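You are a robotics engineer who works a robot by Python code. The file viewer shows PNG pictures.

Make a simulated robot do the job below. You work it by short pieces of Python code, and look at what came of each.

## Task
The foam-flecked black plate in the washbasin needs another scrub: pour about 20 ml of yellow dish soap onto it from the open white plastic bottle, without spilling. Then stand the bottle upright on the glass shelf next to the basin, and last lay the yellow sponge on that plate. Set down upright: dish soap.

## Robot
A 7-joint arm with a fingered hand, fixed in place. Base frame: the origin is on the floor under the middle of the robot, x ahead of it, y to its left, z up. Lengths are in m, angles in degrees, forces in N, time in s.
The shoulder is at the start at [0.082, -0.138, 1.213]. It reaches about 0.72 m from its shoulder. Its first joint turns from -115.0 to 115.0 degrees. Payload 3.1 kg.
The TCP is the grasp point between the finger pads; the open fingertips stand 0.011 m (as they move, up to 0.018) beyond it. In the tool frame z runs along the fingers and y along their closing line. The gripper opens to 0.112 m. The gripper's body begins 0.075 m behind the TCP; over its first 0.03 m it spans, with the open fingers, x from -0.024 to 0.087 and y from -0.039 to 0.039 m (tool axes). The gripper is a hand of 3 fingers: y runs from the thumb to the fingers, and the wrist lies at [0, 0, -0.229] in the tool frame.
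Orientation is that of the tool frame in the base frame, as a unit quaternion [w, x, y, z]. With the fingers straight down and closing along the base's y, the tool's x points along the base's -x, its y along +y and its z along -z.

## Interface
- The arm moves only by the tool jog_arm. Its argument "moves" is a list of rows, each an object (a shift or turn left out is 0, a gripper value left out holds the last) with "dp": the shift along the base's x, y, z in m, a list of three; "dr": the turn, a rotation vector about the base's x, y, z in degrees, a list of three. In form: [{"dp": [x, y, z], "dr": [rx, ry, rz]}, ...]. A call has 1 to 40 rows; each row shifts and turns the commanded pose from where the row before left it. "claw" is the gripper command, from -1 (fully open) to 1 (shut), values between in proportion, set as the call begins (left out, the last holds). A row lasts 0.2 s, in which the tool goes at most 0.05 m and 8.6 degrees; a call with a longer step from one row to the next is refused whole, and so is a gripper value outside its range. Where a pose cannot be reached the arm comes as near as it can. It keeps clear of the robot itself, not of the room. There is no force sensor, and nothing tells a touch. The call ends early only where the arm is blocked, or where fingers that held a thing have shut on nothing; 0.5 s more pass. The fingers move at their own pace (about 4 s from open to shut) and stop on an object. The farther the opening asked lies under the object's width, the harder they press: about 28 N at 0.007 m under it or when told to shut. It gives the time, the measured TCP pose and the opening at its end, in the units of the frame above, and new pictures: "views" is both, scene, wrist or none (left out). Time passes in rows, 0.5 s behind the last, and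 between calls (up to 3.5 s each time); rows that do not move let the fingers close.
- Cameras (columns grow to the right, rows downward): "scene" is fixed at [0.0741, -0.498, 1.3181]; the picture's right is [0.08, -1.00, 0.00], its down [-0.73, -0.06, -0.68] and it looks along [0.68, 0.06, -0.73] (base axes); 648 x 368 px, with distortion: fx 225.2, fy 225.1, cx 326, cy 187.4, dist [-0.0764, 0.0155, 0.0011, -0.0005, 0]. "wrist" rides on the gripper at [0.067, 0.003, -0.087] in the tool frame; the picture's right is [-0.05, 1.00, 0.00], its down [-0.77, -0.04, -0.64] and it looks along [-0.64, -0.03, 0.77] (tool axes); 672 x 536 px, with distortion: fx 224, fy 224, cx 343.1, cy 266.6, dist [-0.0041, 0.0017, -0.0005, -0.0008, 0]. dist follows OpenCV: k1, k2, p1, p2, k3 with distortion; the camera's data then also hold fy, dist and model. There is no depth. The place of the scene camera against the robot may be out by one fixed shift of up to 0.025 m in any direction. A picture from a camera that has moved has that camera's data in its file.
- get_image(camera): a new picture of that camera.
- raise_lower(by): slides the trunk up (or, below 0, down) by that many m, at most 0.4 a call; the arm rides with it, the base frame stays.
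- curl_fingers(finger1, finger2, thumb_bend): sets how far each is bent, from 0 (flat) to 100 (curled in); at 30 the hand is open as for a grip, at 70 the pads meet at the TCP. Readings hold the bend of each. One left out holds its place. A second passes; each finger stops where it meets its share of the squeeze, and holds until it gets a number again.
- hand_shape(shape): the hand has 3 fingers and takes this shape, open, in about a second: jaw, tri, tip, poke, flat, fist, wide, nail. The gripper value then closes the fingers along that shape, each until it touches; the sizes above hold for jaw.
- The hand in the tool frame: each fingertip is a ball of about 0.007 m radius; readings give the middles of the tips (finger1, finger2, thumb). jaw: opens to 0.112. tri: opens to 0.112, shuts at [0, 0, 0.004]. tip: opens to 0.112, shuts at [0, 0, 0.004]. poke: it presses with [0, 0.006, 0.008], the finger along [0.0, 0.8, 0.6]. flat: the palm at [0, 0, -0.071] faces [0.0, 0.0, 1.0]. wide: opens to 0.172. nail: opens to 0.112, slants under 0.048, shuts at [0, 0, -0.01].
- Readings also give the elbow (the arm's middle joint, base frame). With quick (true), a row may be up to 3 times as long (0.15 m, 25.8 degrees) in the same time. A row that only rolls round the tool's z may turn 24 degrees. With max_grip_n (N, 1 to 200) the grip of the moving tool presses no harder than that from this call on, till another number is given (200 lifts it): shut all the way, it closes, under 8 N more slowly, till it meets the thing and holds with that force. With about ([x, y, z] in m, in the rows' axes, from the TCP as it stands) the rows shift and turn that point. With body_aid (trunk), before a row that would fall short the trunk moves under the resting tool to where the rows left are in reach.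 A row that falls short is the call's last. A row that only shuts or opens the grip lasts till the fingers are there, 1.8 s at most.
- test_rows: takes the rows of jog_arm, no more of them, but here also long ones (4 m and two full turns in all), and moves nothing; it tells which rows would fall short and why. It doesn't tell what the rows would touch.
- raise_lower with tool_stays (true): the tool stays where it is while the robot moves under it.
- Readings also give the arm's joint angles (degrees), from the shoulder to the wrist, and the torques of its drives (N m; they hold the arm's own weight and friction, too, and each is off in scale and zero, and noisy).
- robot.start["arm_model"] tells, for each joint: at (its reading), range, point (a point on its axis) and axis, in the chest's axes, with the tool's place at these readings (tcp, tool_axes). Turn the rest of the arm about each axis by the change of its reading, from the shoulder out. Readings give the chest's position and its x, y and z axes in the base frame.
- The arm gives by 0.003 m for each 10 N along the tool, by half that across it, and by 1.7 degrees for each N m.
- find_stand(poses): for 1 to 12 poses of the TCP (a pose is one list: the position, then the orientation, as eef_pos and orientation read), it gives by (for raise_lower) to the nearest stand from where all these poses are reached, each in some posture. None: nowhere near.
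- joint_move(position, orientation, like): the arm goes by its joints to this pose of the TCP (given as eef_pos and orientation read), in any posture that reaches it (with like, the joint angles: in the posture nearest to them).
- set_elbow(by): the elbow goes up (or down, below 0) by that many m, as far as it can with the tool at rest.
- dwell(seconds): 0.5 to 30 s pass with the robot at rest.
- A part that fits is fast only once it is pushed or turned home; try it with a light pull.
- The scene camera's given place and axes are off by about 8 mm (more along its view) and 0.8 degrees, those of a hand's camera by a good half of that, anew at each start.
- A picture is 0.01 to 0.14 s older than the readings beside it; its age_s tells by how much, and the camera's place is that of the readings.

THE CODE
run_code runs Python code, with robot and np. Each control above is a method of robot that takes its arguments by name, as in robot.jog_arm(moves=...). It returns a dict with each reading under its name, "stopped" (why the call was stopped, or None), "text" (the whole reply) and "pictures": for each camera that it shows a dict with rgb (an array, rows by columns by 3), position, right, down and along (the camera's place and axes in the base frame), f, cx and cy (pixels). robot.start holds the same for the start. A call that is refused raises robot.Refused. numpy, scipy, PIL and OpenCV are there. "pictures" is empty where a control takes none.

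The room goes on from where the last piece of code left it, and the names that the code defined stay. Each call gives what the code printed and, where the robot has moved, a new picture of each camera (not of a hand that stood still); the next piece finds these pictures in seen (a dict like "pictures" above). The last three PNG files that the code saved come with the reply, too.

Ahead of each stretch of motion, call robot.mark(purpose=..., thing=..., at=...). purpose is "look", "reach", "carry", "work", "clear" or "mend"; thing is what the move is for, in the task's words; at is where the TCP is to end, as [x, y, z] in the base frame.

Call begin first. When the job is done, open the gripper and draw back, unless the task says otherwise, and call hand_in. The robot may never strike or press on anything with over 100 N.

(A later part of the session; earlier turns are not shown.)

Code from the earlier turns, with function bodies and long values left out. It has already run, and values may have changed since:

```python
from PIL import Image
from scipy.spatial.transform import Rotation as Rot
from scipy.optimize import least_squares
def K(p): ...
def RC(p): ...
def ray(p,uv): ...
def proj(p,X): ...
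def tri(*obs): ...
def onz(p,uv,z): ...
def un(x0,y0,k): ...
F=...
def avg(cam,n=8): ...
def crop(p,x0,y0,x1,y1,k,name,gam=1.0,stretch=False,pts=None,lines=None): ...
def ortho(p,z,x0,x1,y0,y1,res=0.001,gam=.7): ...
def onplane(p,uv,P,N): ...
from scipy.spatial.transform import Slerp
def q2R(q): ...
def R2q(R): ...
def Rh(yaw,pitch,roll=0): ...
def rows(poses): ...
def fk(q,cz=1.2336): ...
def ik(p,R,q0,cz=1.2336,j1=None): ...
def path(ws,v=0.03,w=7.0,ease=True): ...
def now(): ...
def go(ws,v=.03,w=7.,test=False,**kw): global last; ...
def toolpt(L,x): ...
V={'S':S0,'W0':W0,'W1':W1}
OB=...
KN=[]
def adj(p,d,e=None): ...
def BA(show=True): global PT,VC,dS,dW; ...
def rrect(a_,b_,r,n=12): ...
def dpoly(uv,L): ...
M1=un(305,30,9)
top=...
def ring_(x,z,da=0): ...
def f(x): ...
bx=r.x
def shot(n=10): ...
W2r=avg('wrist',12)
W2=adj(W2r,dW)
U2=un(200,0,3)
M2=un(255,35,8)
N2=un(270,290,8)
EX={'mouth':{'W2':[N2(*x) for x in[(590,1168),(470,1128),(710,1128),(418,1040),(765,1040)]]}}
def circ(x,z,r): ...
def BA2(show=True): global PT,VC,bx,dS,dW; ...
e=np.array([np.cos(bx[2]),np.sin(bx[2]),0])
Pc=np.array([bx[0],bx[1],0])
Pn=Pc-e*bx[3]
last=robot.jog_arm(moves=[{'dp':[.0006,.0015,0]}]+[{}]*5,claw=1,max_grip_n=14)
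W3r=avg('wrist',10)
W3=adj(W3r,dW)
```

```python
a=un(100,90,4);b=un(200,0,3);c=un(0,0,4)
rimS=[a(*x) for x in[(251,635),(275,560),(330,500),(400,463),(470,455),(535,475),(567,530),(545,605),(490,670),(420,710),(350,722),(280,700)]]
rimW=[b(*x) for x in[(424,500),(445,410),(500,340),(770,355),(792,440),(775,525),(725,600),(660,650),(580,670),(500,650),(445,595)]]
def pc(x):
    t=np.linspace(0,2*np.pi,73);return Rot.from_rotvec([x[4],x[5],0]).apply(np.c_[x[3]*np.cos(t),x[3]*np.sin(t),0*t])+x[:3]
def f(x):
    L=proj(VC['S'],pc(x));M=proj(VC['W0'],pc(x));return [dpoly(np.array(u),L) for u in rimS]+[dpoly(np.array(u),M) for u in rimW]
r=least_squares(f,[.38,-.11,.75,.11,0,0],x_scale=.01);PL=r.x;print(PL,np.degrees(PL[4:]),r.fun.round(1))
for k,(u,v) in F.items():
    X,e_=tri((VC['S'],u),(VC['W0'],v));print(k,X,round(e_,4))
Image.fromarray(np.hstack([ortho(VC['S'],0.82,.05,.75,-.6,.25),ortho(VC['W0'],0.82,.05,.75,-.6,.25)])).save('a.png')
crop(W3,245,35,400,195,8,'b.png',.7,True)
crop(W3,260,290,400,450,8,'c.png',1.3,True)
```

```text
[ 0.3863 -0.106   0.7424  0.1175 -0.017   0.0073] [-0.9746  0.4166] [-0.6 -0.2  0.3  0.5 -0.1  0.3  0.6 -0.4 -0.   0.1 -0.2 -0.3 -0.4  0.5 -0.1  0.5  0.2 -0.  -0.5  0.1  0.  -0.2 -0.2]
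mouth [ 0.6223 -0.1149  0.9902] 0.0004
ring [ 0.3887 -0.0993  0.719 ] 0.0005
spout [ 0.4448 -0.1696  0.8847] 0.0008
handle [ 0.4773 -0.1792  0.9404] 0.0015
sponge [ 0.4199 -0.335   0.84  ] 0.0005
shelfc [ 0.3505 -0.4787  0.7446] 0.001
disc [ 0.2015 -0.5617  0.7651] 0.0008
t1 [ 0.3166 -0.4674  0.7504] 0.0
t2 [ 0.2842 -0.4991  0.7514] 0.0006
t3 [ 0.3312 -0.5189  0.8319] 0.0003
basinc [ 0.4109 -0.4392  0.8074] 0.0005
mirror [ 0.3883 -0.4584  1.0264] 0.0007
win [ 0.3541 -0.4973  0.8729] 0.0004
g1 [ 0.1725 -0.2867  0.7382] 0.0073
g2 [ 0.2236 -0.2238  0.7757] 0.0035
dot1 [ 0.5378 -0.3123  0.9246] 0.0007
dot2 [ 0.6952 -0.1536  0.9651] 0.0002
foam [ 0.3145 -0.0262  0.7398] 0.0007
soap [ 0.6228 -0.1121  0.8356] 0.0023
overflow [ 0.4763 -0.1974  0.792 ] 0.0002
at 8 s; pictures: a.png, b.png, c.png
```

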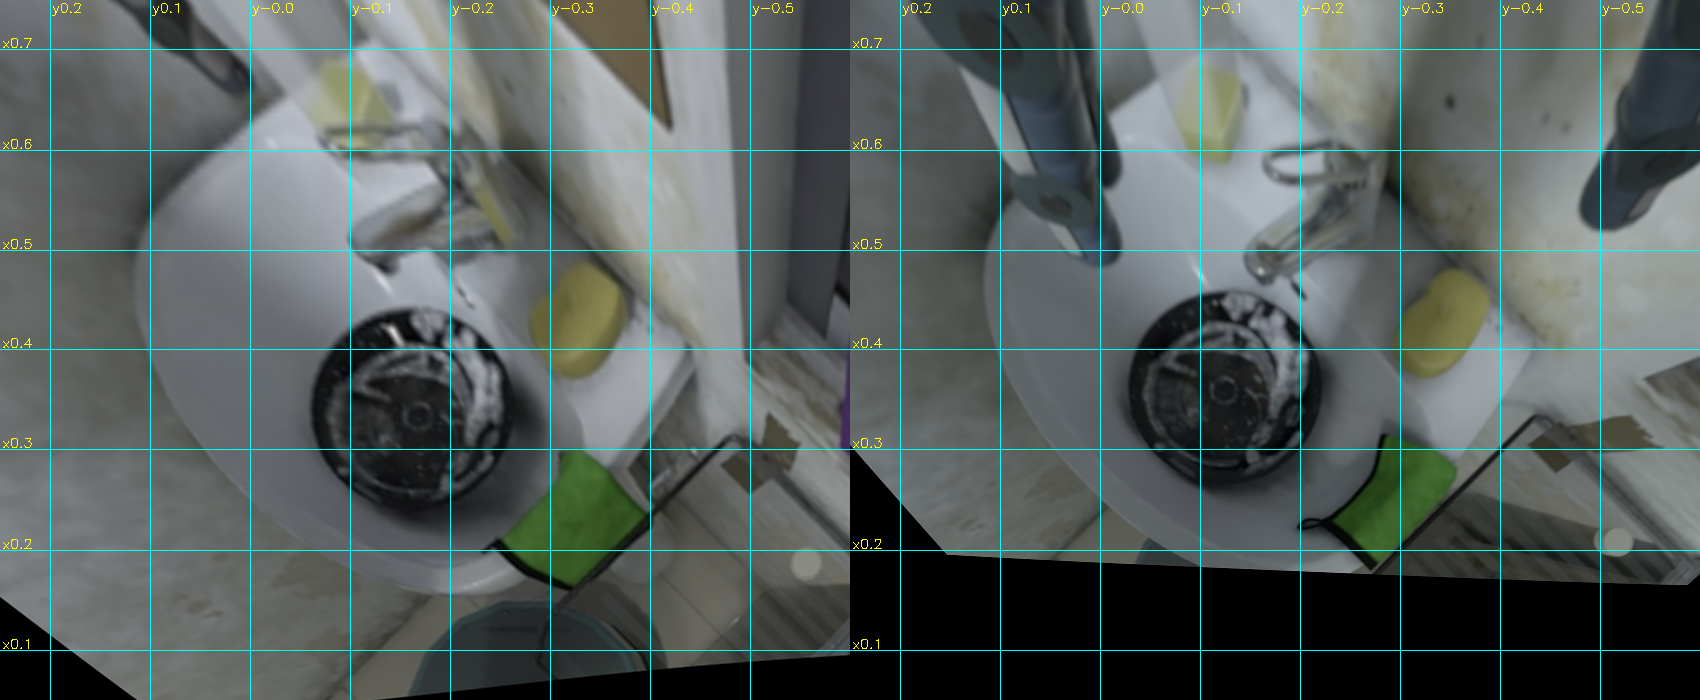

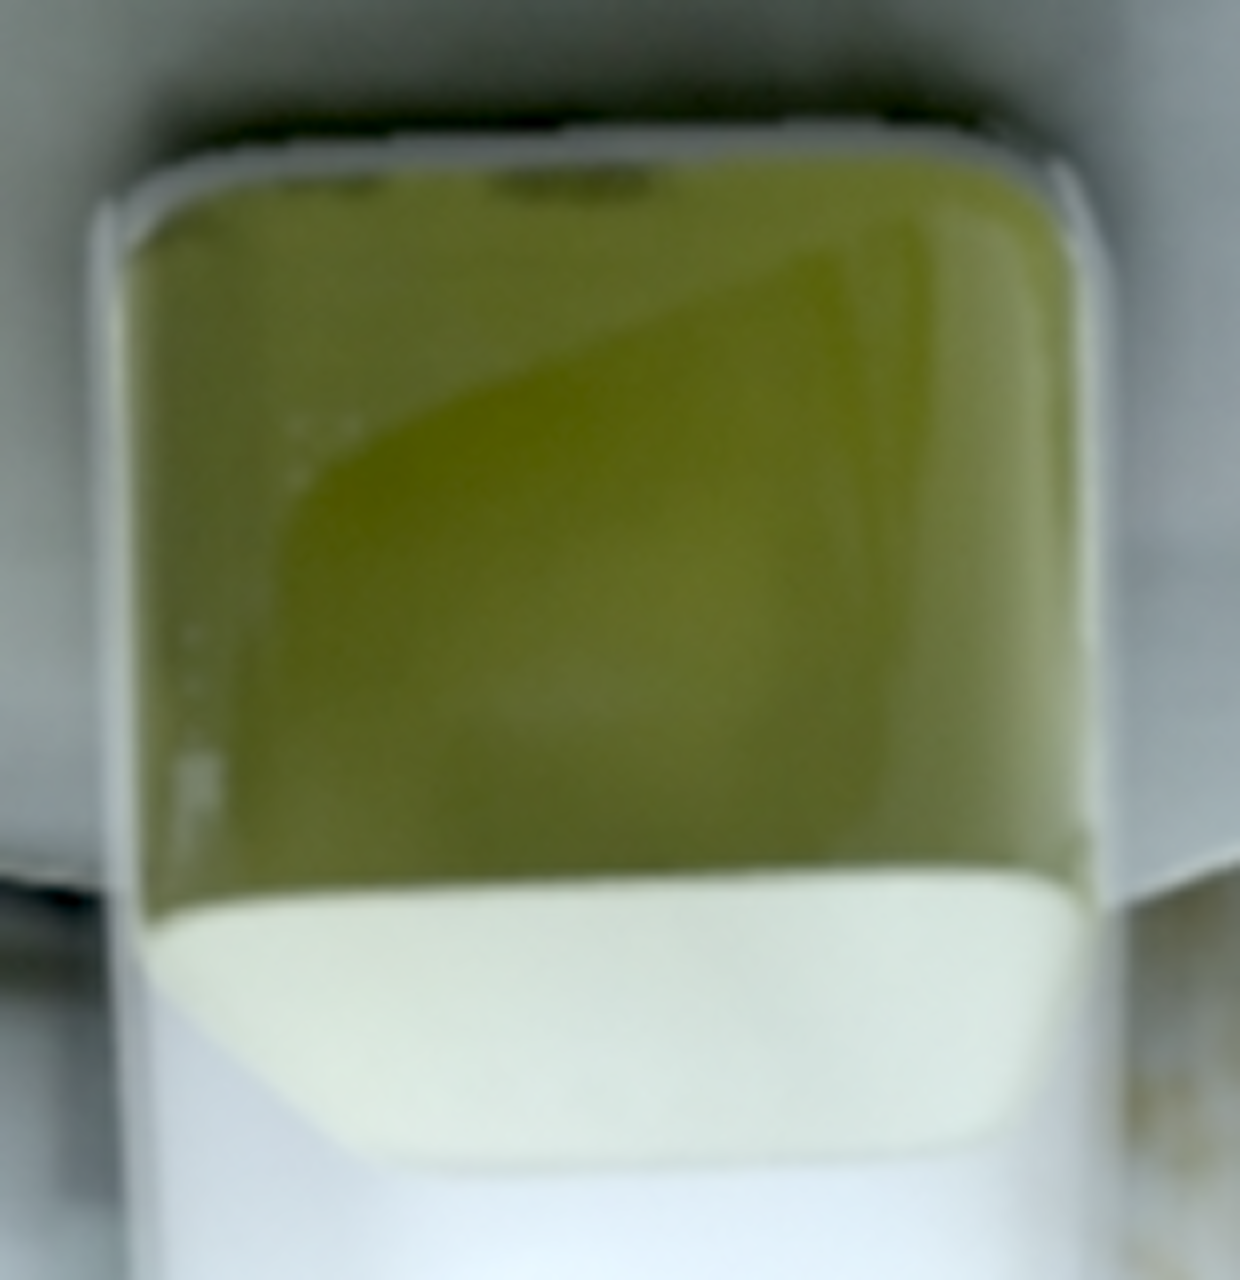

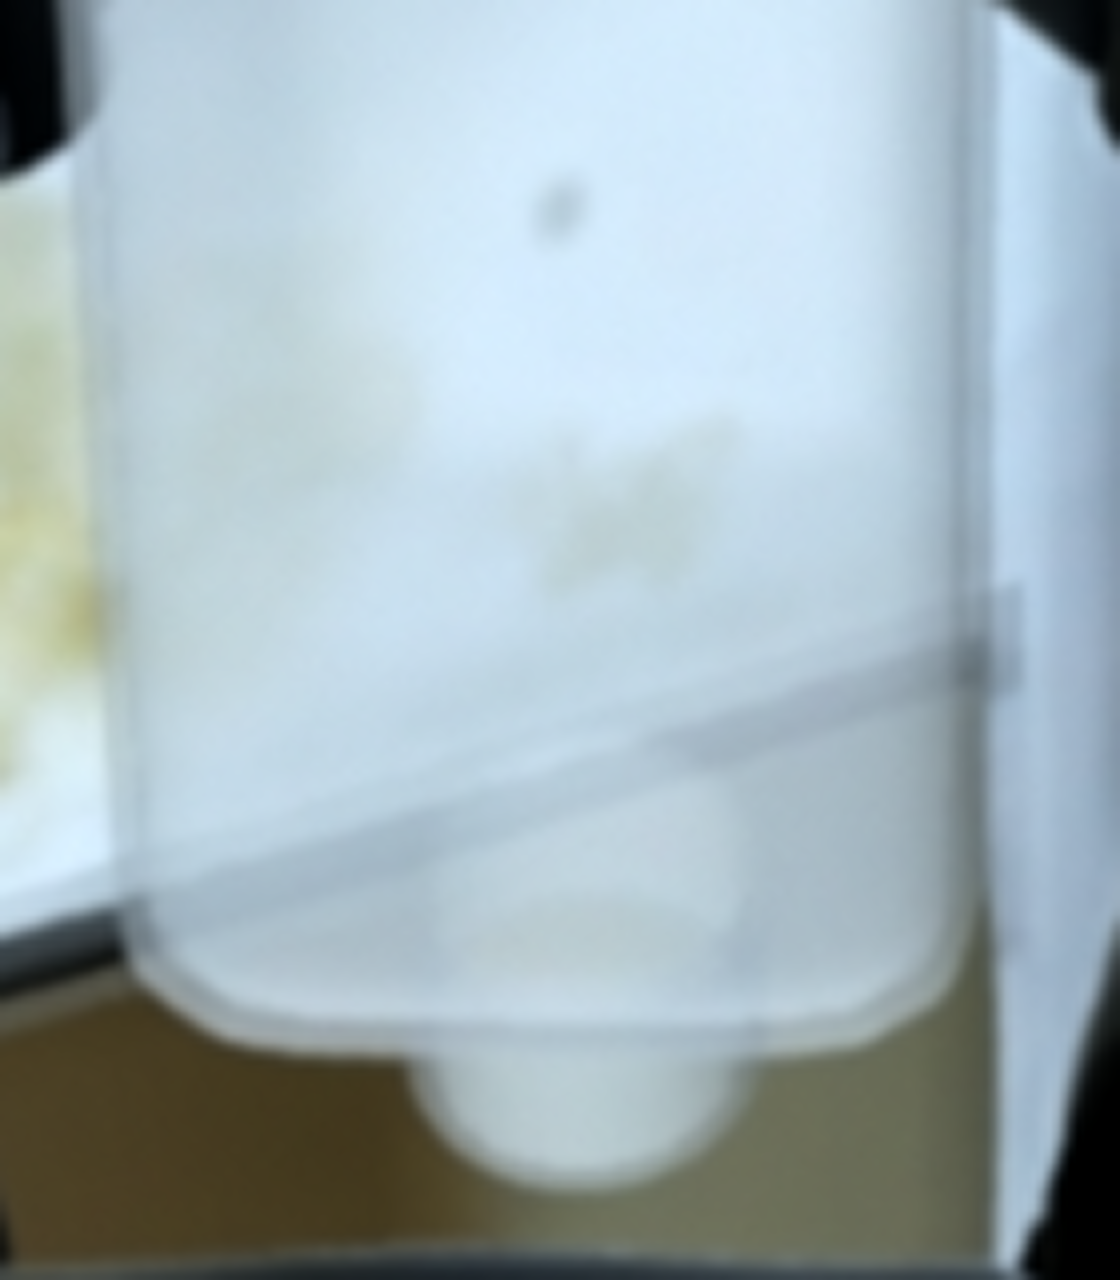

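```python
Z0=.821;BA_,BB_,BR_=bx[3:6];ZSH=.9665-Z0;ZN=.981-Z0;ZM=PT['mouth'][2]-Z0;RN=.012;ZS=bx[6]-Z0
M3=un(245,35,8);N3=un(260,290,8)
p_top=[M3(*x) for x in[(175,920),(240,902),(400,893),(600,884),(900,871),(1010,875),(1065,895),(240,1060),(300,1118),(375,1168),(500,1177),(700,1171),(880,1164),(975,1135)]]
p_m=[N3(*x) for x in[(580,1195),(460,1152),(700,1152),(405,1065),(757,1065)]]
p_sh=[N3(*x) for x in[(300,1055),(380,1058),(800,1056),(170,1005),(920,1012)]]
o0=[0,0,0,BA_,BB_,BR_]
def f(x):
    R=Rot.from_rotvec(x[3:])*Rot.from_euler('z',bx[2]);T=lambda X:R.apply(X)+x[:3]
    r=[dpoly(np.array(u),proj(W3,T(ring_(o0,ZS))))/.4 for u in p_top]+[dpoly(np.array(u),proj(W3,T(circ(o0,ZM,bx[7]))))/.5 for u in p_m]+[dpoly(np.array(u),proj(W3,T(ring_(o0,ZSH+.0007,.001))))/.7 for u in p_sh]
    return r+list(x[3:]/.01)
r=least_squares(f,[bx[0],bx[1],Z0,0,0,0],x_scale=.01);print(r.x[:3],np.degrees(r.x[3:]),r.fun.round(1))
Rb=Rot.from_rotvec(r.x[3:])*Rot.from_euler('z',bx[2]);pb=r.x[:3]
Rcb=Rot.from_matrix(RC(W3)).inv()*Rb;pcb=(pb-W3['position'])@RC(W3)
Rtb=now()[1].inv()*Rb;ptb=now()[1].inv().apply(pb-now()[0]);print('base in tool',ptb,'mouth in tool',ptb+Rtb.apply([0,0,ZM]))
from scipy.spatial import ConvexHull
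from scipy.optimize import brentq
body=np.vstack([ring_(o0,.001,-.002),ring_(o0,.004),ring_(o0,ZSH),circ(o0,ZN,RN)]);neck=np.vstack([circ(o0,ZN,RN),circ(o0,ZM,RN)])
def edges(Pn_):
    h=ConvexHull(Pn_);E=np.vstack([h.simplices[:,[0,1]],h.simplices[:,[1,2]],h.simplices[:,[0,2]]]);return np.unique(np.sort(E,1),axis=0)
PARTS=[(body,edges(body)),(neck,edges(neck))]
def cut(Pn_,E,n,h):
    d=Pn_@n-h;m=d[E[:,0]]*d[E[:,1]]<0;e=E[m];t=d[e[:,0]]/(d[e[:,0]]-d[e[:,1]]);return Pn_[e[:,0]]+(Pn_[e[:,1]]-Pn_[e[:,0]])*t[:,None],Pn_[d<0]
def vol(n,h):
    v=0
    for Pn_,E in PARTS:
        c_,b_=cut(Pn_,E,n,h)
        if len(b_):v+=ConvexHull(np.vstack([c_,b_]),qhull_options='QJ').volume
    return v*1e6
V0=vol(np.array([0,0,1.]),ZS);print('V0',V0)
def Rbot(az,t,be):
    h=np.array([np.cos(np.radians(az)),np.sin(np.radians(az)),0]);return Rot.from_rotvec(np.cross([0,0,1],h)*np.radians(t))*Rot.from_euler('z',az+90-be,degrees=True)
def lip(n): return ZM*n[2]-RN*np.hypot(n[0],n[1])
for be in (0,20,30,40):
    print(be,[(t,round(vol(n,lip(n)),1)) for t in (80,84,86,88,90,91,92,93,94,96,98) for n in [Rbot(0,t,be).inv().apply([0,0,1])]])
def pourpose(t,mouth,az=-128,be=32):
    R=Rbot(az,t,be)*Rtb.inv();return (np.array(mouth)-R.apply(ptb+Rtb.apply([0,0,ZM])),R)
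pp=pourpose(78,[.388,-.096,.868]);print(pp[0],(pp[1]*now()[1].inv()).as_rotvec(degrees=True))
sl=Slerp([0,1],Rot.concatenate([now()[1],pp[1]]))
wsB=[([.606,-.113,.925],sl(0)),([.55,-.08,.932],sl(.06)),([.48,-.04,.90],sl(.5)),pp]
go(wsB,test=True)
outer=np.vstack([ring_(o0,z,.001) for z in np.linspace(0,ZSH,8)]+[circ(o0,ZM,.013)])
tap=np.vstack([np.linspace([.445,-.17,.88],[.52,-.25,.86],8),np.linspace([.477,-.179,.94],[.52,-.25,.92],8)])
q=np.array(last['joint angles'])
for p,R in path([now()]+wsB):
    X=p+R.apply(ptb+Rtb.apply(outer));q,e_=ik(p,R,q,j1=65)
    print(p,'tilt %.0f low'%np.degrees(np.arccos((R*Rtb).apply([0,0,1])[2])),X[X[:,2].argmin()],'tap %.3f'%np.linalg.norm(X[:,None]-tap,axis=2).min(),'wrist',p+R.apply([0,0,-.229]),'cam',p+R.apply([.087,0,-.08]),q.round(0))
```

```text
[ 0.6147 -0.1184  0.8213] [ 0.5602 -0.1555 -0.3214] [-4.1 -2.3 -1.3 -0.3  1.   3.1  3.6 -0.1  1.   0.8  0.2  0.1 -0.4 -3.2 -1.6 -1.1 -0.  -2.9  1.7  1.2  0.4 -0.3  0.9  0.8  1.  -0.3 -0.6]
base in tool [ 0.0688 -0.0016  0.0456] mouth in tool [-0.0815 -0.0038 -0.0423]
V0 85.83239215823714
0 [(80, 262.3), (84, 198.1), (86, 166.3), (88, 134.7), (90, 103.2), (91, 87.5), (92, 71.8), (93, 56.4), (94, 41.8), (96, 23.2), (98, 14.1)]
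20 [(80, 263.8), (84, 197.2), (86, 163.5), (88, 130.4), (90, 98.4), (91, 83.1), (92, 69.0), (93, 56.3), (94, 45.2), (96, 28.1), (98, 18.0)]
30 [(80, 263.8), (84, 196.6), (86, 161.4), (88, 127.6), (90, 96.8), (91, 83.1), (92, 70.6), (93, 59.4), (94, 49.3), (96, 32.8), (98, 21.6)]
40 [(80, 262.6), (84, 196.8), (86, 162.0), (88, 129.0), (90, 99.7), (91, 86.6), (92, 74.6), (93, 63.7), (94, 53.8), (96, 37.2), (98, 25.1)]
[ 0.4418 -0.0229  0.8535] [ 78.1528 -16.3108 -43.4791]
17 every row is in reach
fingertips at the last pose, as now bent (base frame): [[0.463, -0.017, 0.876], [0.458, -0.037, 0.874], [0.427, -0.016, 0.826]]
[ 0.6108 -0.1153  0.9037] tilt 1 low [ 0.6267 -0.1485  0.821 ] tap 0.113 wrist [ 0.4222 -0.0562  1.0193] cam [ 0.5029 -0.0818  0.869 ] [ 65. -78.  81.  88.  34. -51. -97.]
[ 0.6095 -0.1148  0.915 ] tilt 1 low [ 0.6254 -0.148   0.8324] tap 0.112 wrist [ 0.4209 -0.0557  1.0306] cam [ 0.5016 -0.0813  0.8803] [ 65. -78.  78.  91.  34. -51. -97.]
[ 0.596  -0.1074  0.9282] tilt 1 low [ 0.6119 -0.14    0.8453] tap 0.105 wrist [ 0.4074 -0.0484  1.0439] cam [ 0.4883 -0.0731  0.8935] [ 65. -80.  74.  98.  35. -53. -95.]
[ 0.5707 -0.0923  0.9311] tilt 3 low [ 0.588  -0.1231  0.8474] tap 0.095 wrist [ 0.3823 -0.0336  1.0474] cam [ 0.4638 -0.0552  0.8969] [ 65. -84.  73. 105.  38. -57. -90.]
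[ 0.5452 -0.0772  0.9319] tilt 7 low [ 0.5627 -0.1033  0.8465] tap 0.091 wrist [ 0.3574 -0.0193  1.0494] cam [ 0.4402 -0.0342  0.8988] [ 65. -89.  71. 110.  41. -60. -82.]
[ 0.526  -0.066   0.9283] tilt 13 low [ 0.5441 -0.0841  0.8411] tap 0.092 wrist [ 0.339  -0.0096  1.0478] cam [ 0.4245 -0.0137  0.898 ] [ 65. -93.  72. 113.  43. -62. -73.]
[ 0.5124 -0.058   0.9227] tilt 19 low [ 0.5316 -0.068   0.8345] tap 0.084 wrist [ 0.3259 -0.0033  1.0439] cam [0.4147 0.003  0.8961] [ 65. -96.  72. 114.  44. -63. -64.]
[ 0.5015 -0.0517  0.9164] tilt 25 low [ 0.5237 -0.0542  0.8279] tap 0.075 wrist [0.3155 0.0012 1.0391] cam [0.4082 0.0174 0.8944] [ 65. -98.  74. 115.  45. -63. -55.]
[ 0.4924 -0.0465  0.9098] tilt 31 low [ 0.5166 -0.0412  0.822 ] tap 0.070 wrist [0.3067 0.0043 1.0339] cam [0.4036 0.0298 0.8934] [  65. -100.   75.  115.   46.  -64.  -46.]
[ 0.4844 -0.0422  0.9035] tilt 37 low [ 0.5109 -0.0293  0.8171] tap 0.069 wrist [0.2988 0.0063 1.0287] cam [0.4005 0.0405 0.8935] [  65. -101.   76.  115.   46.  -65.  -37.]
[ 0.477  -0.0386  0.8976] tilt 43 low [ 0.5064 -0.0184  0.8136] tap 0.072 wrist [0.2915 0.0076 1.0237] cam [0.3982 0.0495 0.8948] [  65. -103.   77.  116.   46.  -65.  -29.]
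[ 0.4698 -0.035   0.8915] tilt 49 low [ 0.5023 -0.0081  0.8106] tap 0.069 wrist [0.2841 0.0088 1.0182] cam [0.3962 0.0573 0.8964] [  65. -104.   79.  116.   46.  -66.  -20.]
[ 0.4627 -0.0316  0.8849] tilt 54 low [0.5001 0.0008 0.8078] tap 0.066 wrist [0.2768 0.0097 1.012 ] cam [0.3944 0.064  0.898 ] [  65. -106.   81.  115.   47.  -66.  -12.]
[ 0.4561 -0.0284  0.8778] tilt 60 low [0.4971 0.0095 0.8052] tap 0.068 wrist [0.2698 0.0104 1.005 ] cam [0.393  0.0691 0.8995] [  65. -107.   82.  115.   47.  -67.   -4.]
[ 0.4503 -0.0258  0.8703] tilt 66 low [0.4952 0.0169 0.8029] tap 0.071 wrist [0.2634 0.0106 0.9974] cam [0.3923 0.0725 0.9009] [  65. -108.   84.  114.   47.  -68.    5.]
[ 0.4456 -0.0239  0.8626] tilt 72 low [0.4957 0.0219 0.8008] tap 0.074 wrist [0.2579 0.0101 0.9893] cam [0.3925 0.0739 0.9021] [  65. -109.   86.  112.   47.  -68.   13.]
[ 0.4429 -0.0231  0.8565] tilt 76 low [0.4961 0.0252 0.7994] tap 0.076 wrist [0.2546 0.0092 0.9827] cam [0.3934 0.0736 0.903 ] [  65. -110.   88.  111.   47.  -69.   19.]
[ 0.4418 -0.0229  0.8535] tilt 78 low [0.4966 0.0264 0.7987] tap 0.077 wrist [0.2532 0.0086 0.9794] cam [0.394  0.073  0.9034] [  65. -110.   89.  111.   47.  -69.   22.]
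at 8 s; pictures: scene, wrist
```

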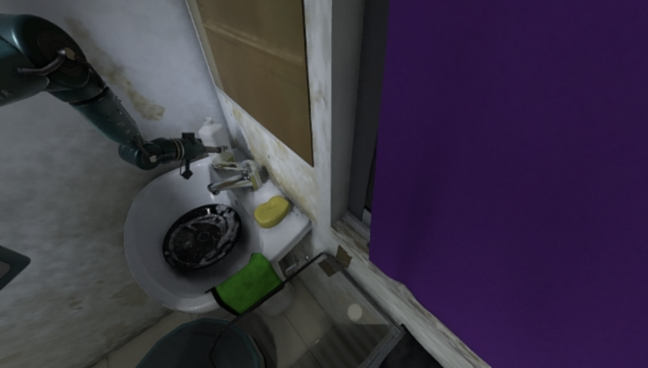

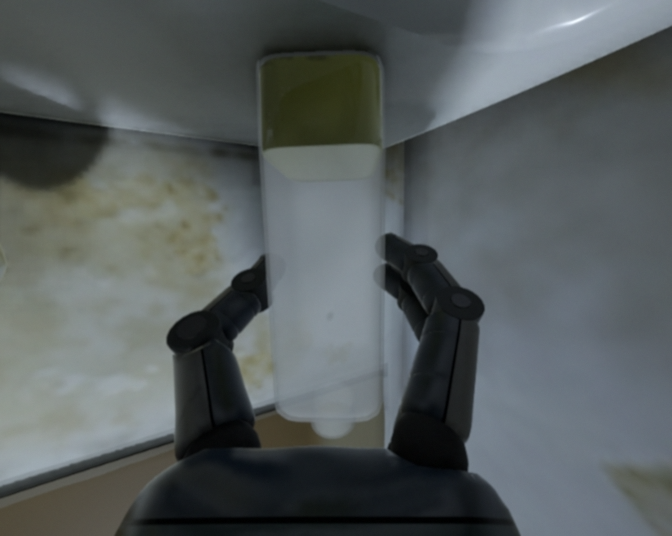

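```python
pp=pourpose(80,[.388,-.096,.870]);sl=Slerp([0,1],Rot.concatenate([now()[1],pp[1]]))
robot.mark(purpose='carry',thing='bottle of dish soap, to over the black plate',at=pp[0].tolist())
go([([.606,-.113,.925],sl(0)),([.55,-.08,.932],sl(.06)),([.48,-.04,.905],sl(.5)),pp],v=.024,w=5.5)
W4,S4=shot(12);L4=last
crop(S4,110,120,300,320,5,'a.png',.7)
```

```text
22 clock: 12.5
eef_pos: [0.4423, -0.0211, 0.8594]
orientation: [0.343, 0.696, 0.534, 0.336]
gripper_width: 0.0453
shape: jaw
bend: [55.0, 55.0, 53.0]
fingertips: [[0.0096, 0.0282, 0.0058], [-0.0103, 0.0285, 0.005], [0.0004, -0.0321, 0.0035]]
joint angles: [78.4, -119.9, 86.4, 107.1, 44.4, -66.7, 18.0]
joint torques: [0.13, -0.01, -6.89, -1.16, 0.09, -0.53, 0.04]
elbow: [0.2645, 0.0182, 1.2106]
joints allow a turn about the tool's z of: [160.0, -210.0]
trunk travel left (down, up): [-0.81, 0.18]
chest position: [0.0007, -0.0003, 1.2299]
chest axes: [[1.0, 0.0, -0.0006], [0.0, 1.0, -0.0004], [0.0006, 0.0004, 1.0]]
at 12 s; pictures: scene, wrist, a.png
```

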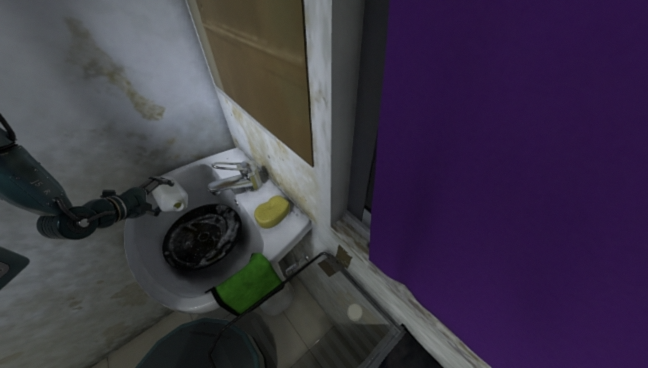

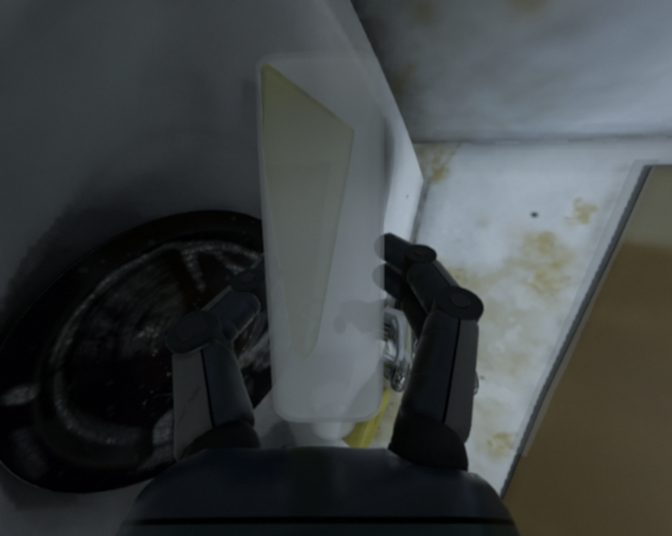

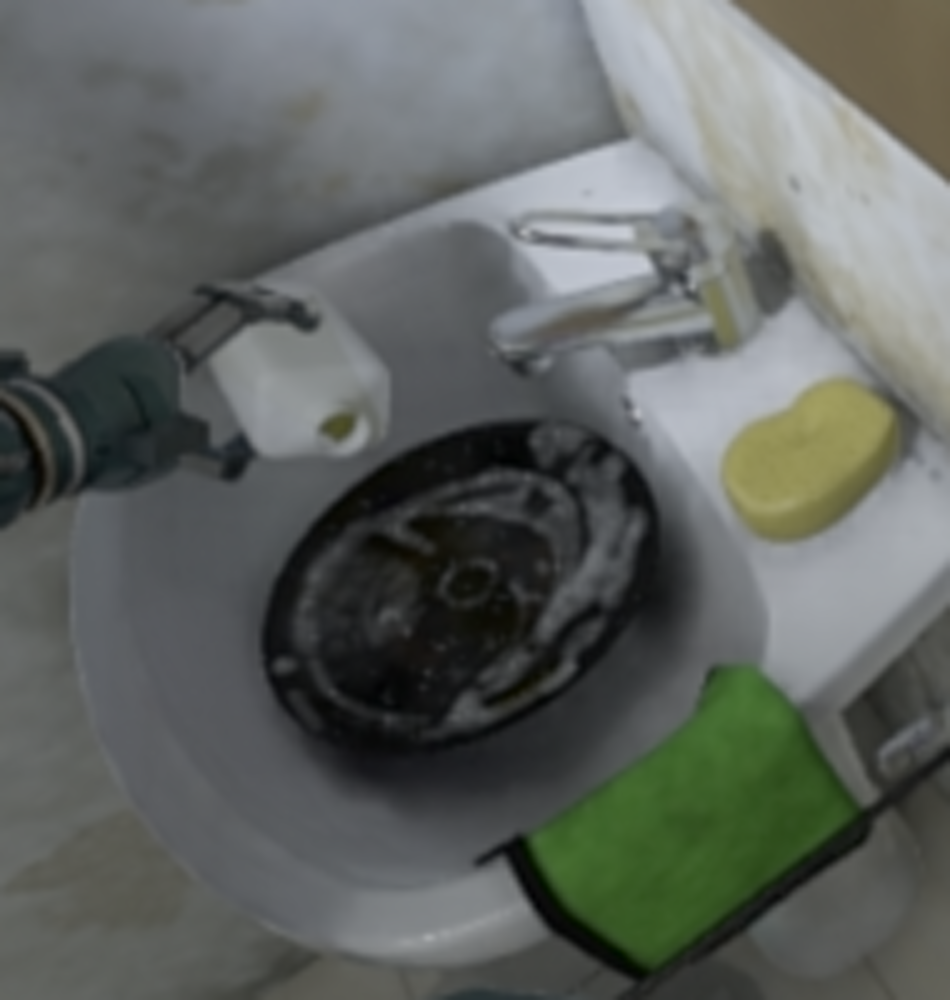

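```python
import time
t=time.time();W4,S4=shot(16);print(time.time()-t)
def yel(p):
    a=p['rgb'].astype(np.float32)+1;return np.log((a[...,0]+a[...,1])/2/a[...,2])
def surf(n,h):
    c_,_=cut(*PARTS[0],n,h);u=np.cross(n,[1,0,0]);u/=np.linalg.norm(u);w=np.cross(n,u)
    i=ConvexHull(np.c_[c_@u,c_@w]).vertices;return c_[np.r_[i,i[0]]]
def b2w(W,X): return (Rcb.apply(X)+pcb)@RC(W).T+W['position']
def upb(W): return Rcb.inv().apply(RC(W)[2])
n=upb(W4);h=brentq(lambda h:vol(n,h)-V0,-.03,.1);print(n,np.degrees(np.arccos(n[2])),h)
def yimg(W):
    Y=yel(W);q=dict(W);q['rgb']=np.repeat(np.clip((Y+.15)*600,0,255)[...,None],3,2);return q
crop(W4,235,40,415,460,3,'a.png',.8,True);crop(yimg(W4),235,40,415,460,3,'b.png');crop(W4,235,40,415,460,3,'c.png',.8,True,lines=[b2w(W4,surf(n,h)),b2w(W4,ring_(o0,ZSH+.0007,.001)),b2w(W4,circ(o0,ZM,bx[7])),b2w(W4,ring_(o0,.002,.001))])
Image.fromarray(np.hstack([np.array(Image.open(x)) for x in('a.png','b.png','c.png')])).save('d.png')
import os
for x in('a.png','b.png','c.png'):os.remove(x)
mo=b2w(W4,[[0,0,ZM]])[0];print(mo)
crop(W4,0,150,420,520,3,'e.png',.5,lines=[pc(PL),np.linspace(mo,[mo[0],mo[1],.72],5)])
```

```text
21.670625686645508
[-0.5258  0.8321  0.1765] 79.83535098732446 -0.00102369958519503
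[ 0.3869 -0.0952  0.8727]
at 12 s; pictures: d.png, e.png
```

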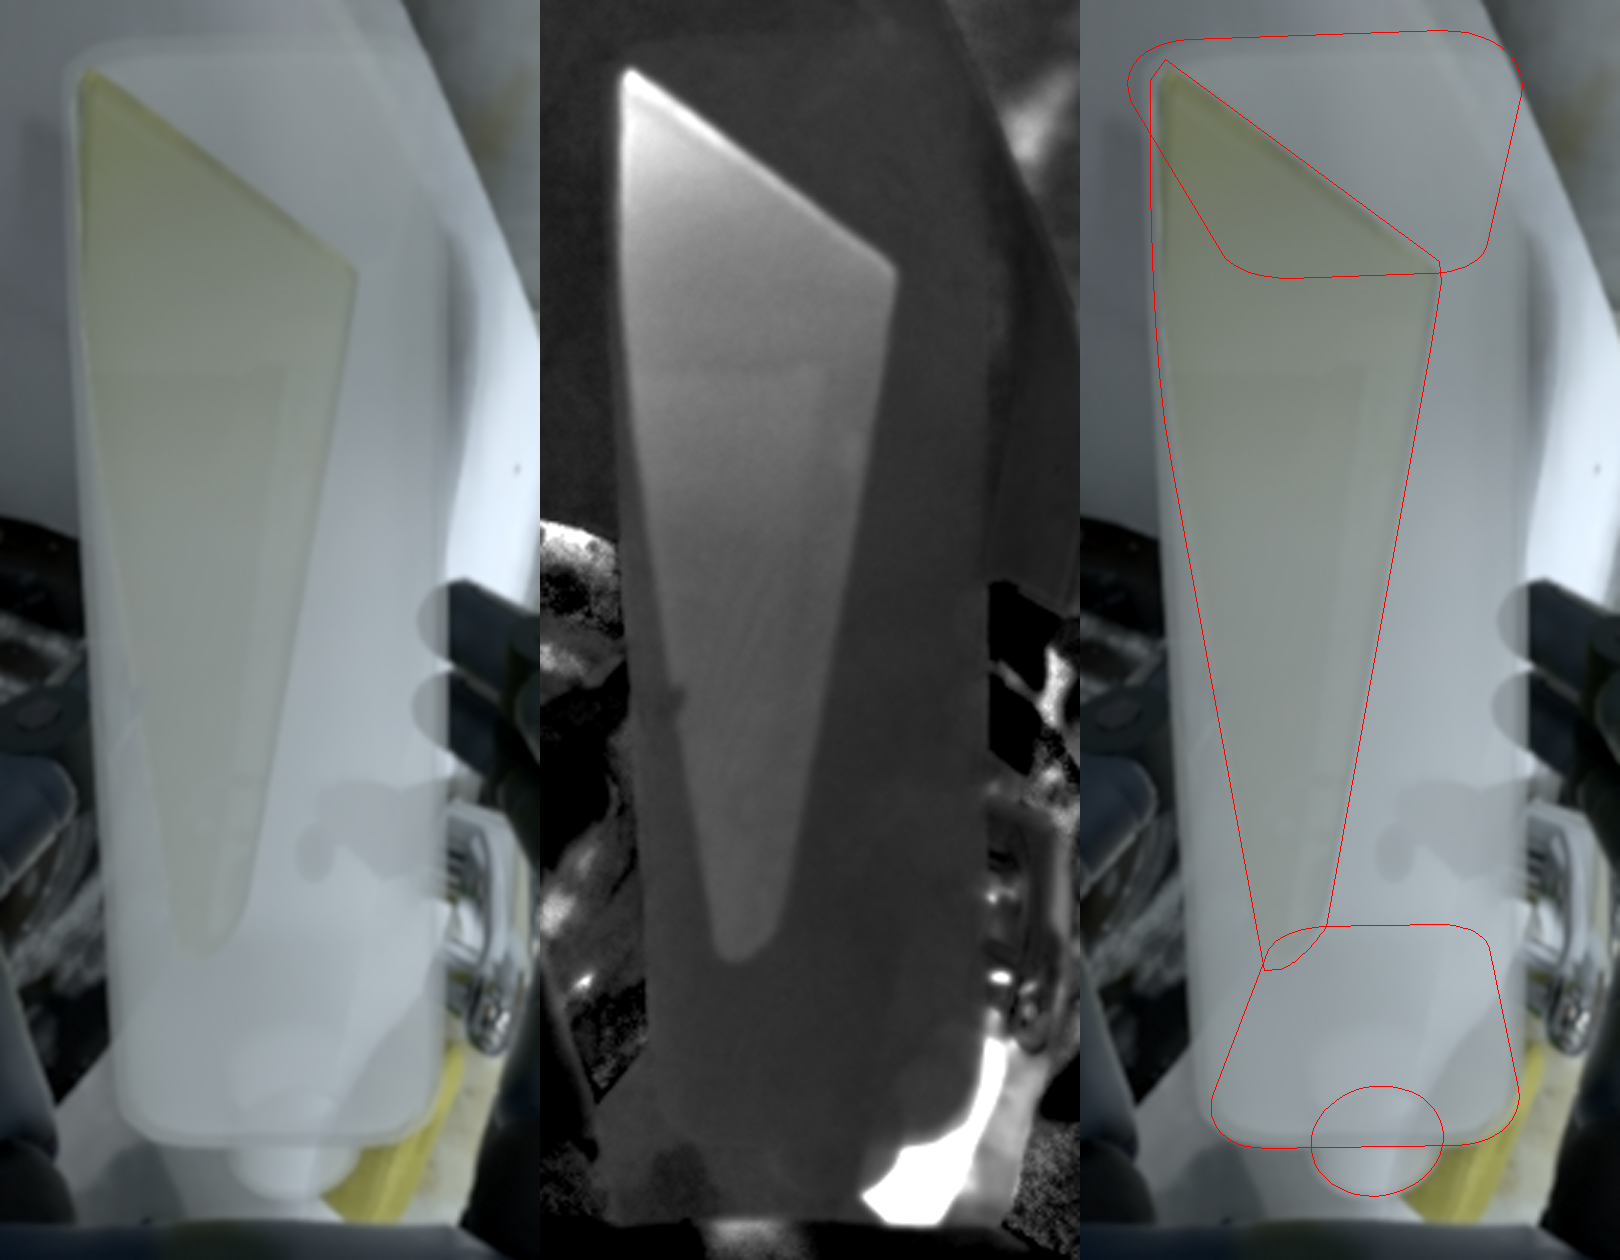

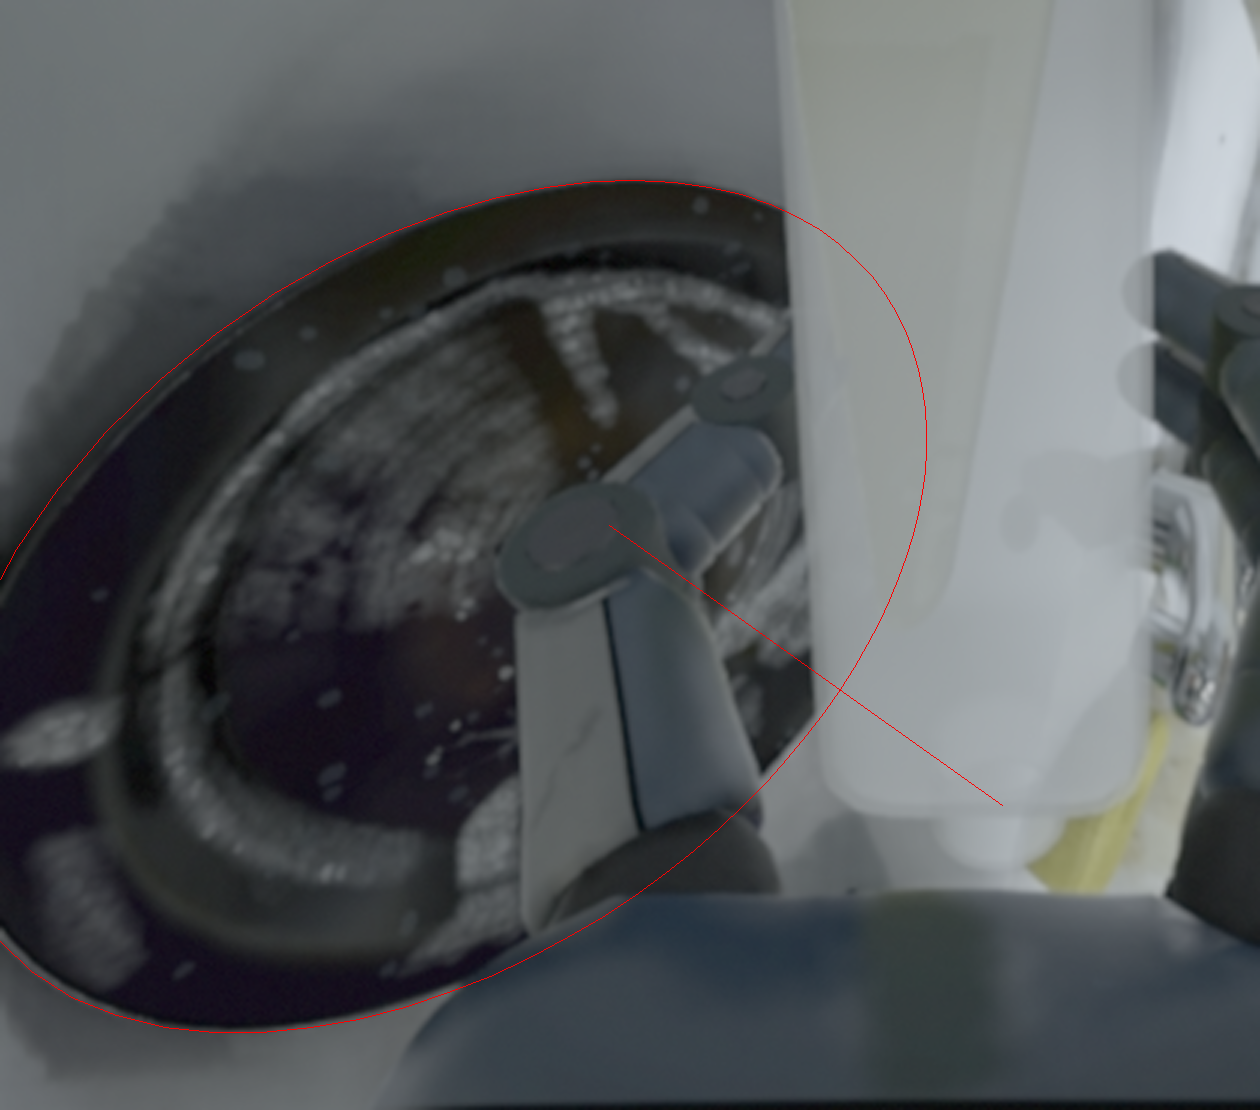

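```python
from scipy.ndimage import gaussian_filter, map_coordinates
def lr(L,v):
    A=L[:-1];B=L[1:];m=(A[:,1]-v)*(B[:,1]-v)<0
    if m.sum()<2:return np.array([np.nan,np.nan])
    u=A[m,0]+(B[m,0]-A[m,0])*(v-A[m,1])/(B[m,1]-A[m,1]);return np.array([u.min(),u.max()])
def gauge(W,Vg,show=False):
    n=upb(W);h=brentq(lambda h:vol(n,h)-Vg,-.08,.1,xtol=1e-5);G_=gaussian_filter(yel(W),(2.,1.3),order=(0,1))
    L=proj(W,b2w(W,surf(n,h)));ob=[]
    for v in range(150,342,4):
        for k,u in enumerate(lr(L,v+1e-6)):
            if np.isnan(u) or (k==0 and 250<v<295):continue
            us=np.arange(int(u)-7,int(u)+9);g=G_[v,us]*(1 if k==0 else -1);i=int(np.clip(g.argmax(),1,len(g)-2))
            ob.append((v,k,us[i]+np.clip(.5*(g[i-1]-g[i+1])/(g[i-1]-2*g[i]+g[i+1]),-1,1)))
    def nh(x):
        m=n+[0,0,x[1]];return m/np.linalg.norm(m),h+x[0]+x[1]*.075
    def f(x):
        L=proj(W,b2w(W,surf(*nh(x))));return np.nan_to_num([lr(L,v+1e-6)[k]+x[2]*1000-u for v,k,u in ob])
    r=least_squares(f,[0,0,0],x_scale=.001,diff_step=None,loss='soft_l1',f_scale=.3);m,hh=nh(r.x)
    if show:
        crop(W,235,40,415,460,3,'a.png',.8,True);crop(yimg(W),235,40,415,460,3,'b.png',lines=[b2w(W,surf(m,hh))])
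        im=np.hstack([np.array(Image.open(x)) for x in('a.png','b.png')]);os.remove('a.png');os.remove('b.png');Image.fromarray(im).save('d.png')
    return dict(V=round(vol(m,hh),1),tilt=round(float(np.degrees(np.arccos(n[2]))),2),tiltfit=round(float(np.degrees(np.arccos(m[2]))),2),du=round(float(r.x[2]*1000),2),head=round(float(hh-lip(m))*1000,2),res=round(float(np.median(abs(r.fun))),2))
print(gauge(W4,V0));print(gauge(adj(avg('wrist',3),dW),V0))
AZ=-128
pp=pourpose(90,[.388,-.099,.842])
robot.mark(purpose='work',thing='pour dish soap onto the black plate',at=pp[0].tolist())
go([pp],v=.01,w=2.5)
W5=adj(avg('wrist',8),dW);print(gauge(W5,V0,True))
```

```text
{'V': 80.7, 'tilt': 79.84, 'tiltfit': 79.72, 'du': 0.05, 'head': -20.88, 'res': 0.36}
{'V': 80.7, 'tilt': 79.84, 'tiltfit': 79.69, 'du': 0.04, 'head': -20.95, 'res': 0.37}
6 clock: 13.9
eef_pos: [0.4408, -0.026, 0.8469]
orientation: [0.326, 0.701, 0.486, 0.408]
gripper_width: 0.0453
shape: jaw
bend: [55.0, 55.0, 53.0]
fingertips: [[0.0096, 0.0282, 0.0058], [-0.0103, 0.0285, 0.005], [0.0004, -0.0321, 0.0035]]
joint angles: [81.4, -120.6, 94.5, 101.6, 39.0, -75.2, 27.9]
joint torques: [0.27, 0.04, -6.42, -1.09, 0.11, -0.64, 0.09]
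elbow: [0.2606, 0.0083, 1.1797]
joints allow a turn about the tool's z of: [150.0, -220.0]
trunk travel left (down, up): [-0.81, 0.18]
chest position: [0.0007, -0.0004, 1.2299]
chest axes: [[1.0, 0.0, -0.0005], [0.0, 1.0, -0.0004], [0.0005, 0.0004, 1.0]]
{'V': 82.4, 'tilt': 89.97, 'tiltfit': 88.66, 'du': 1.45, 'head': -4.13, 'res': 1.26}
at 14 s; pictures: scene, wrist, d.png
```

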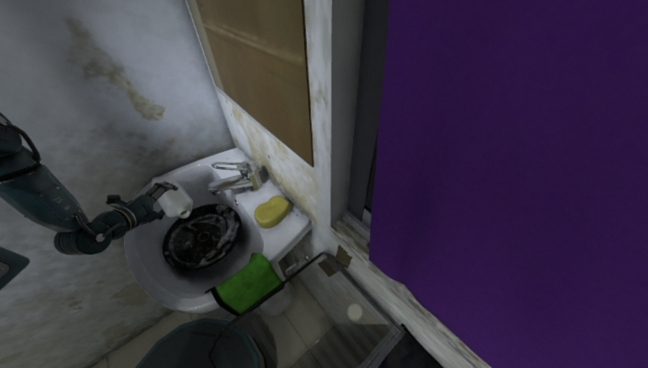

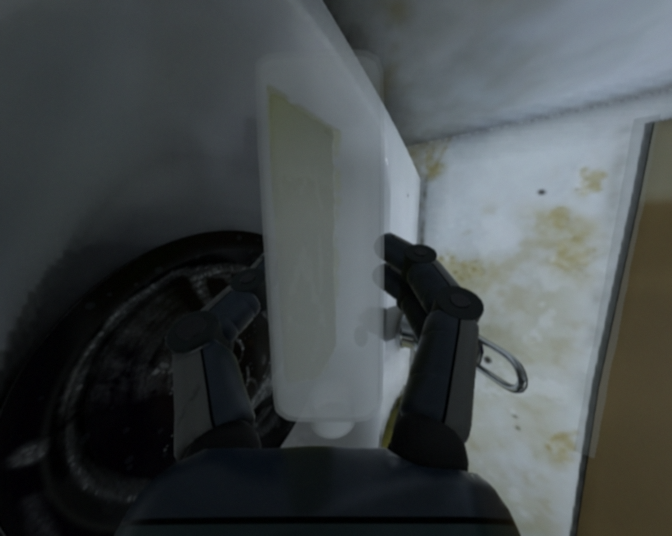

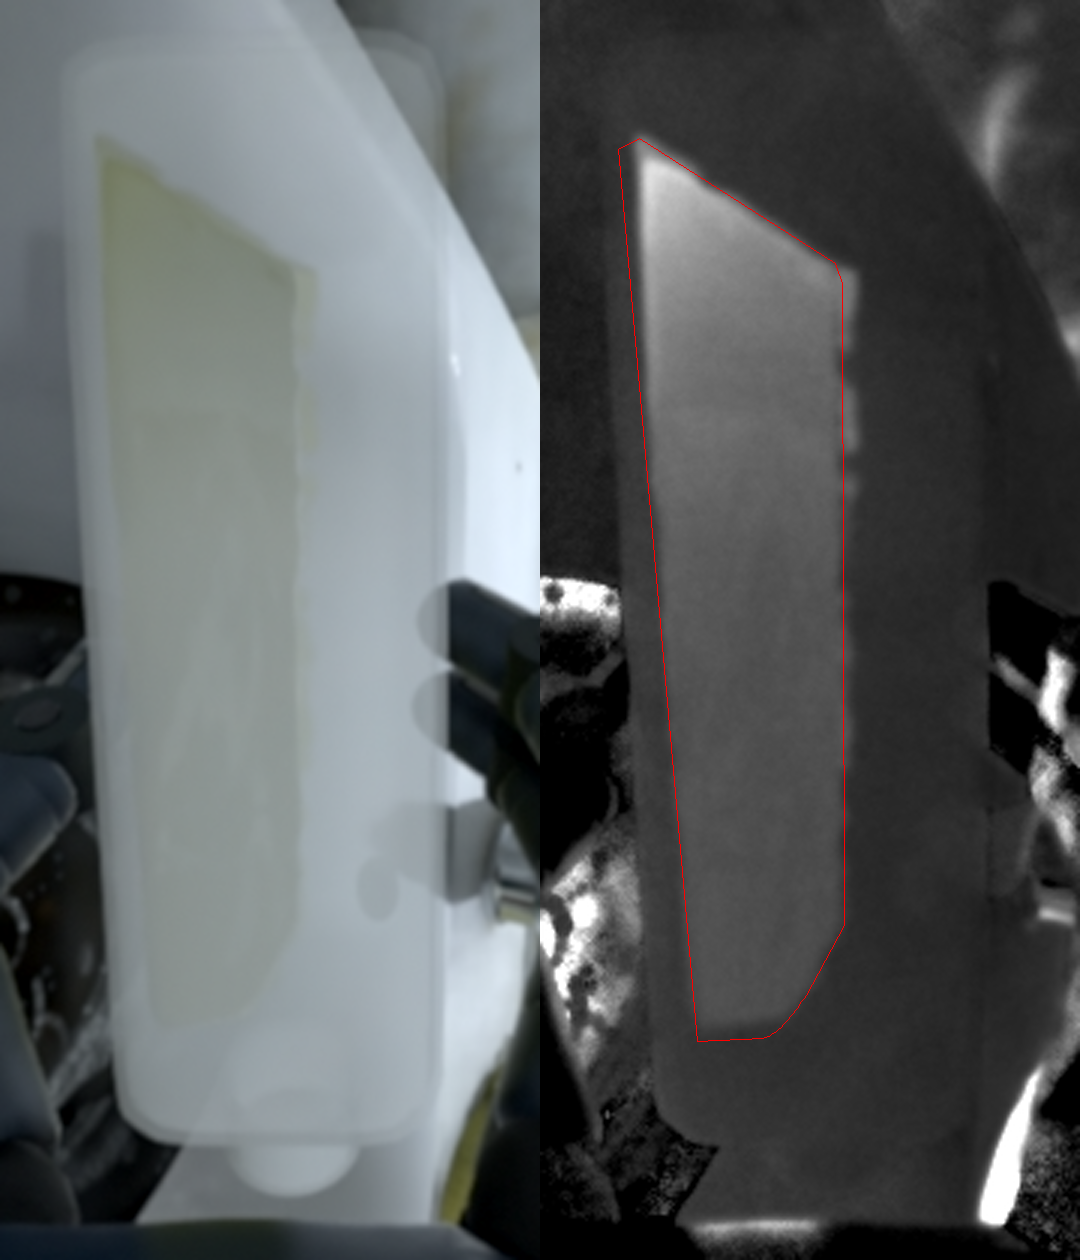

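```python
W5b=adj(avg('wrist',10),dW);print(gauge(W5b,80,True))
print(robot.get_image(camera='wrist').keys())
```

```text
{'V': 86.3, 'tilt': 89.94, 'tiltfit': 89.1, 'du': 1.83, 'head': -2.85, 'res': 0.83}
dict_keys(['stopped', 'text', 'taken', 'pictures'])
at 16 s; pictures: d.png
```

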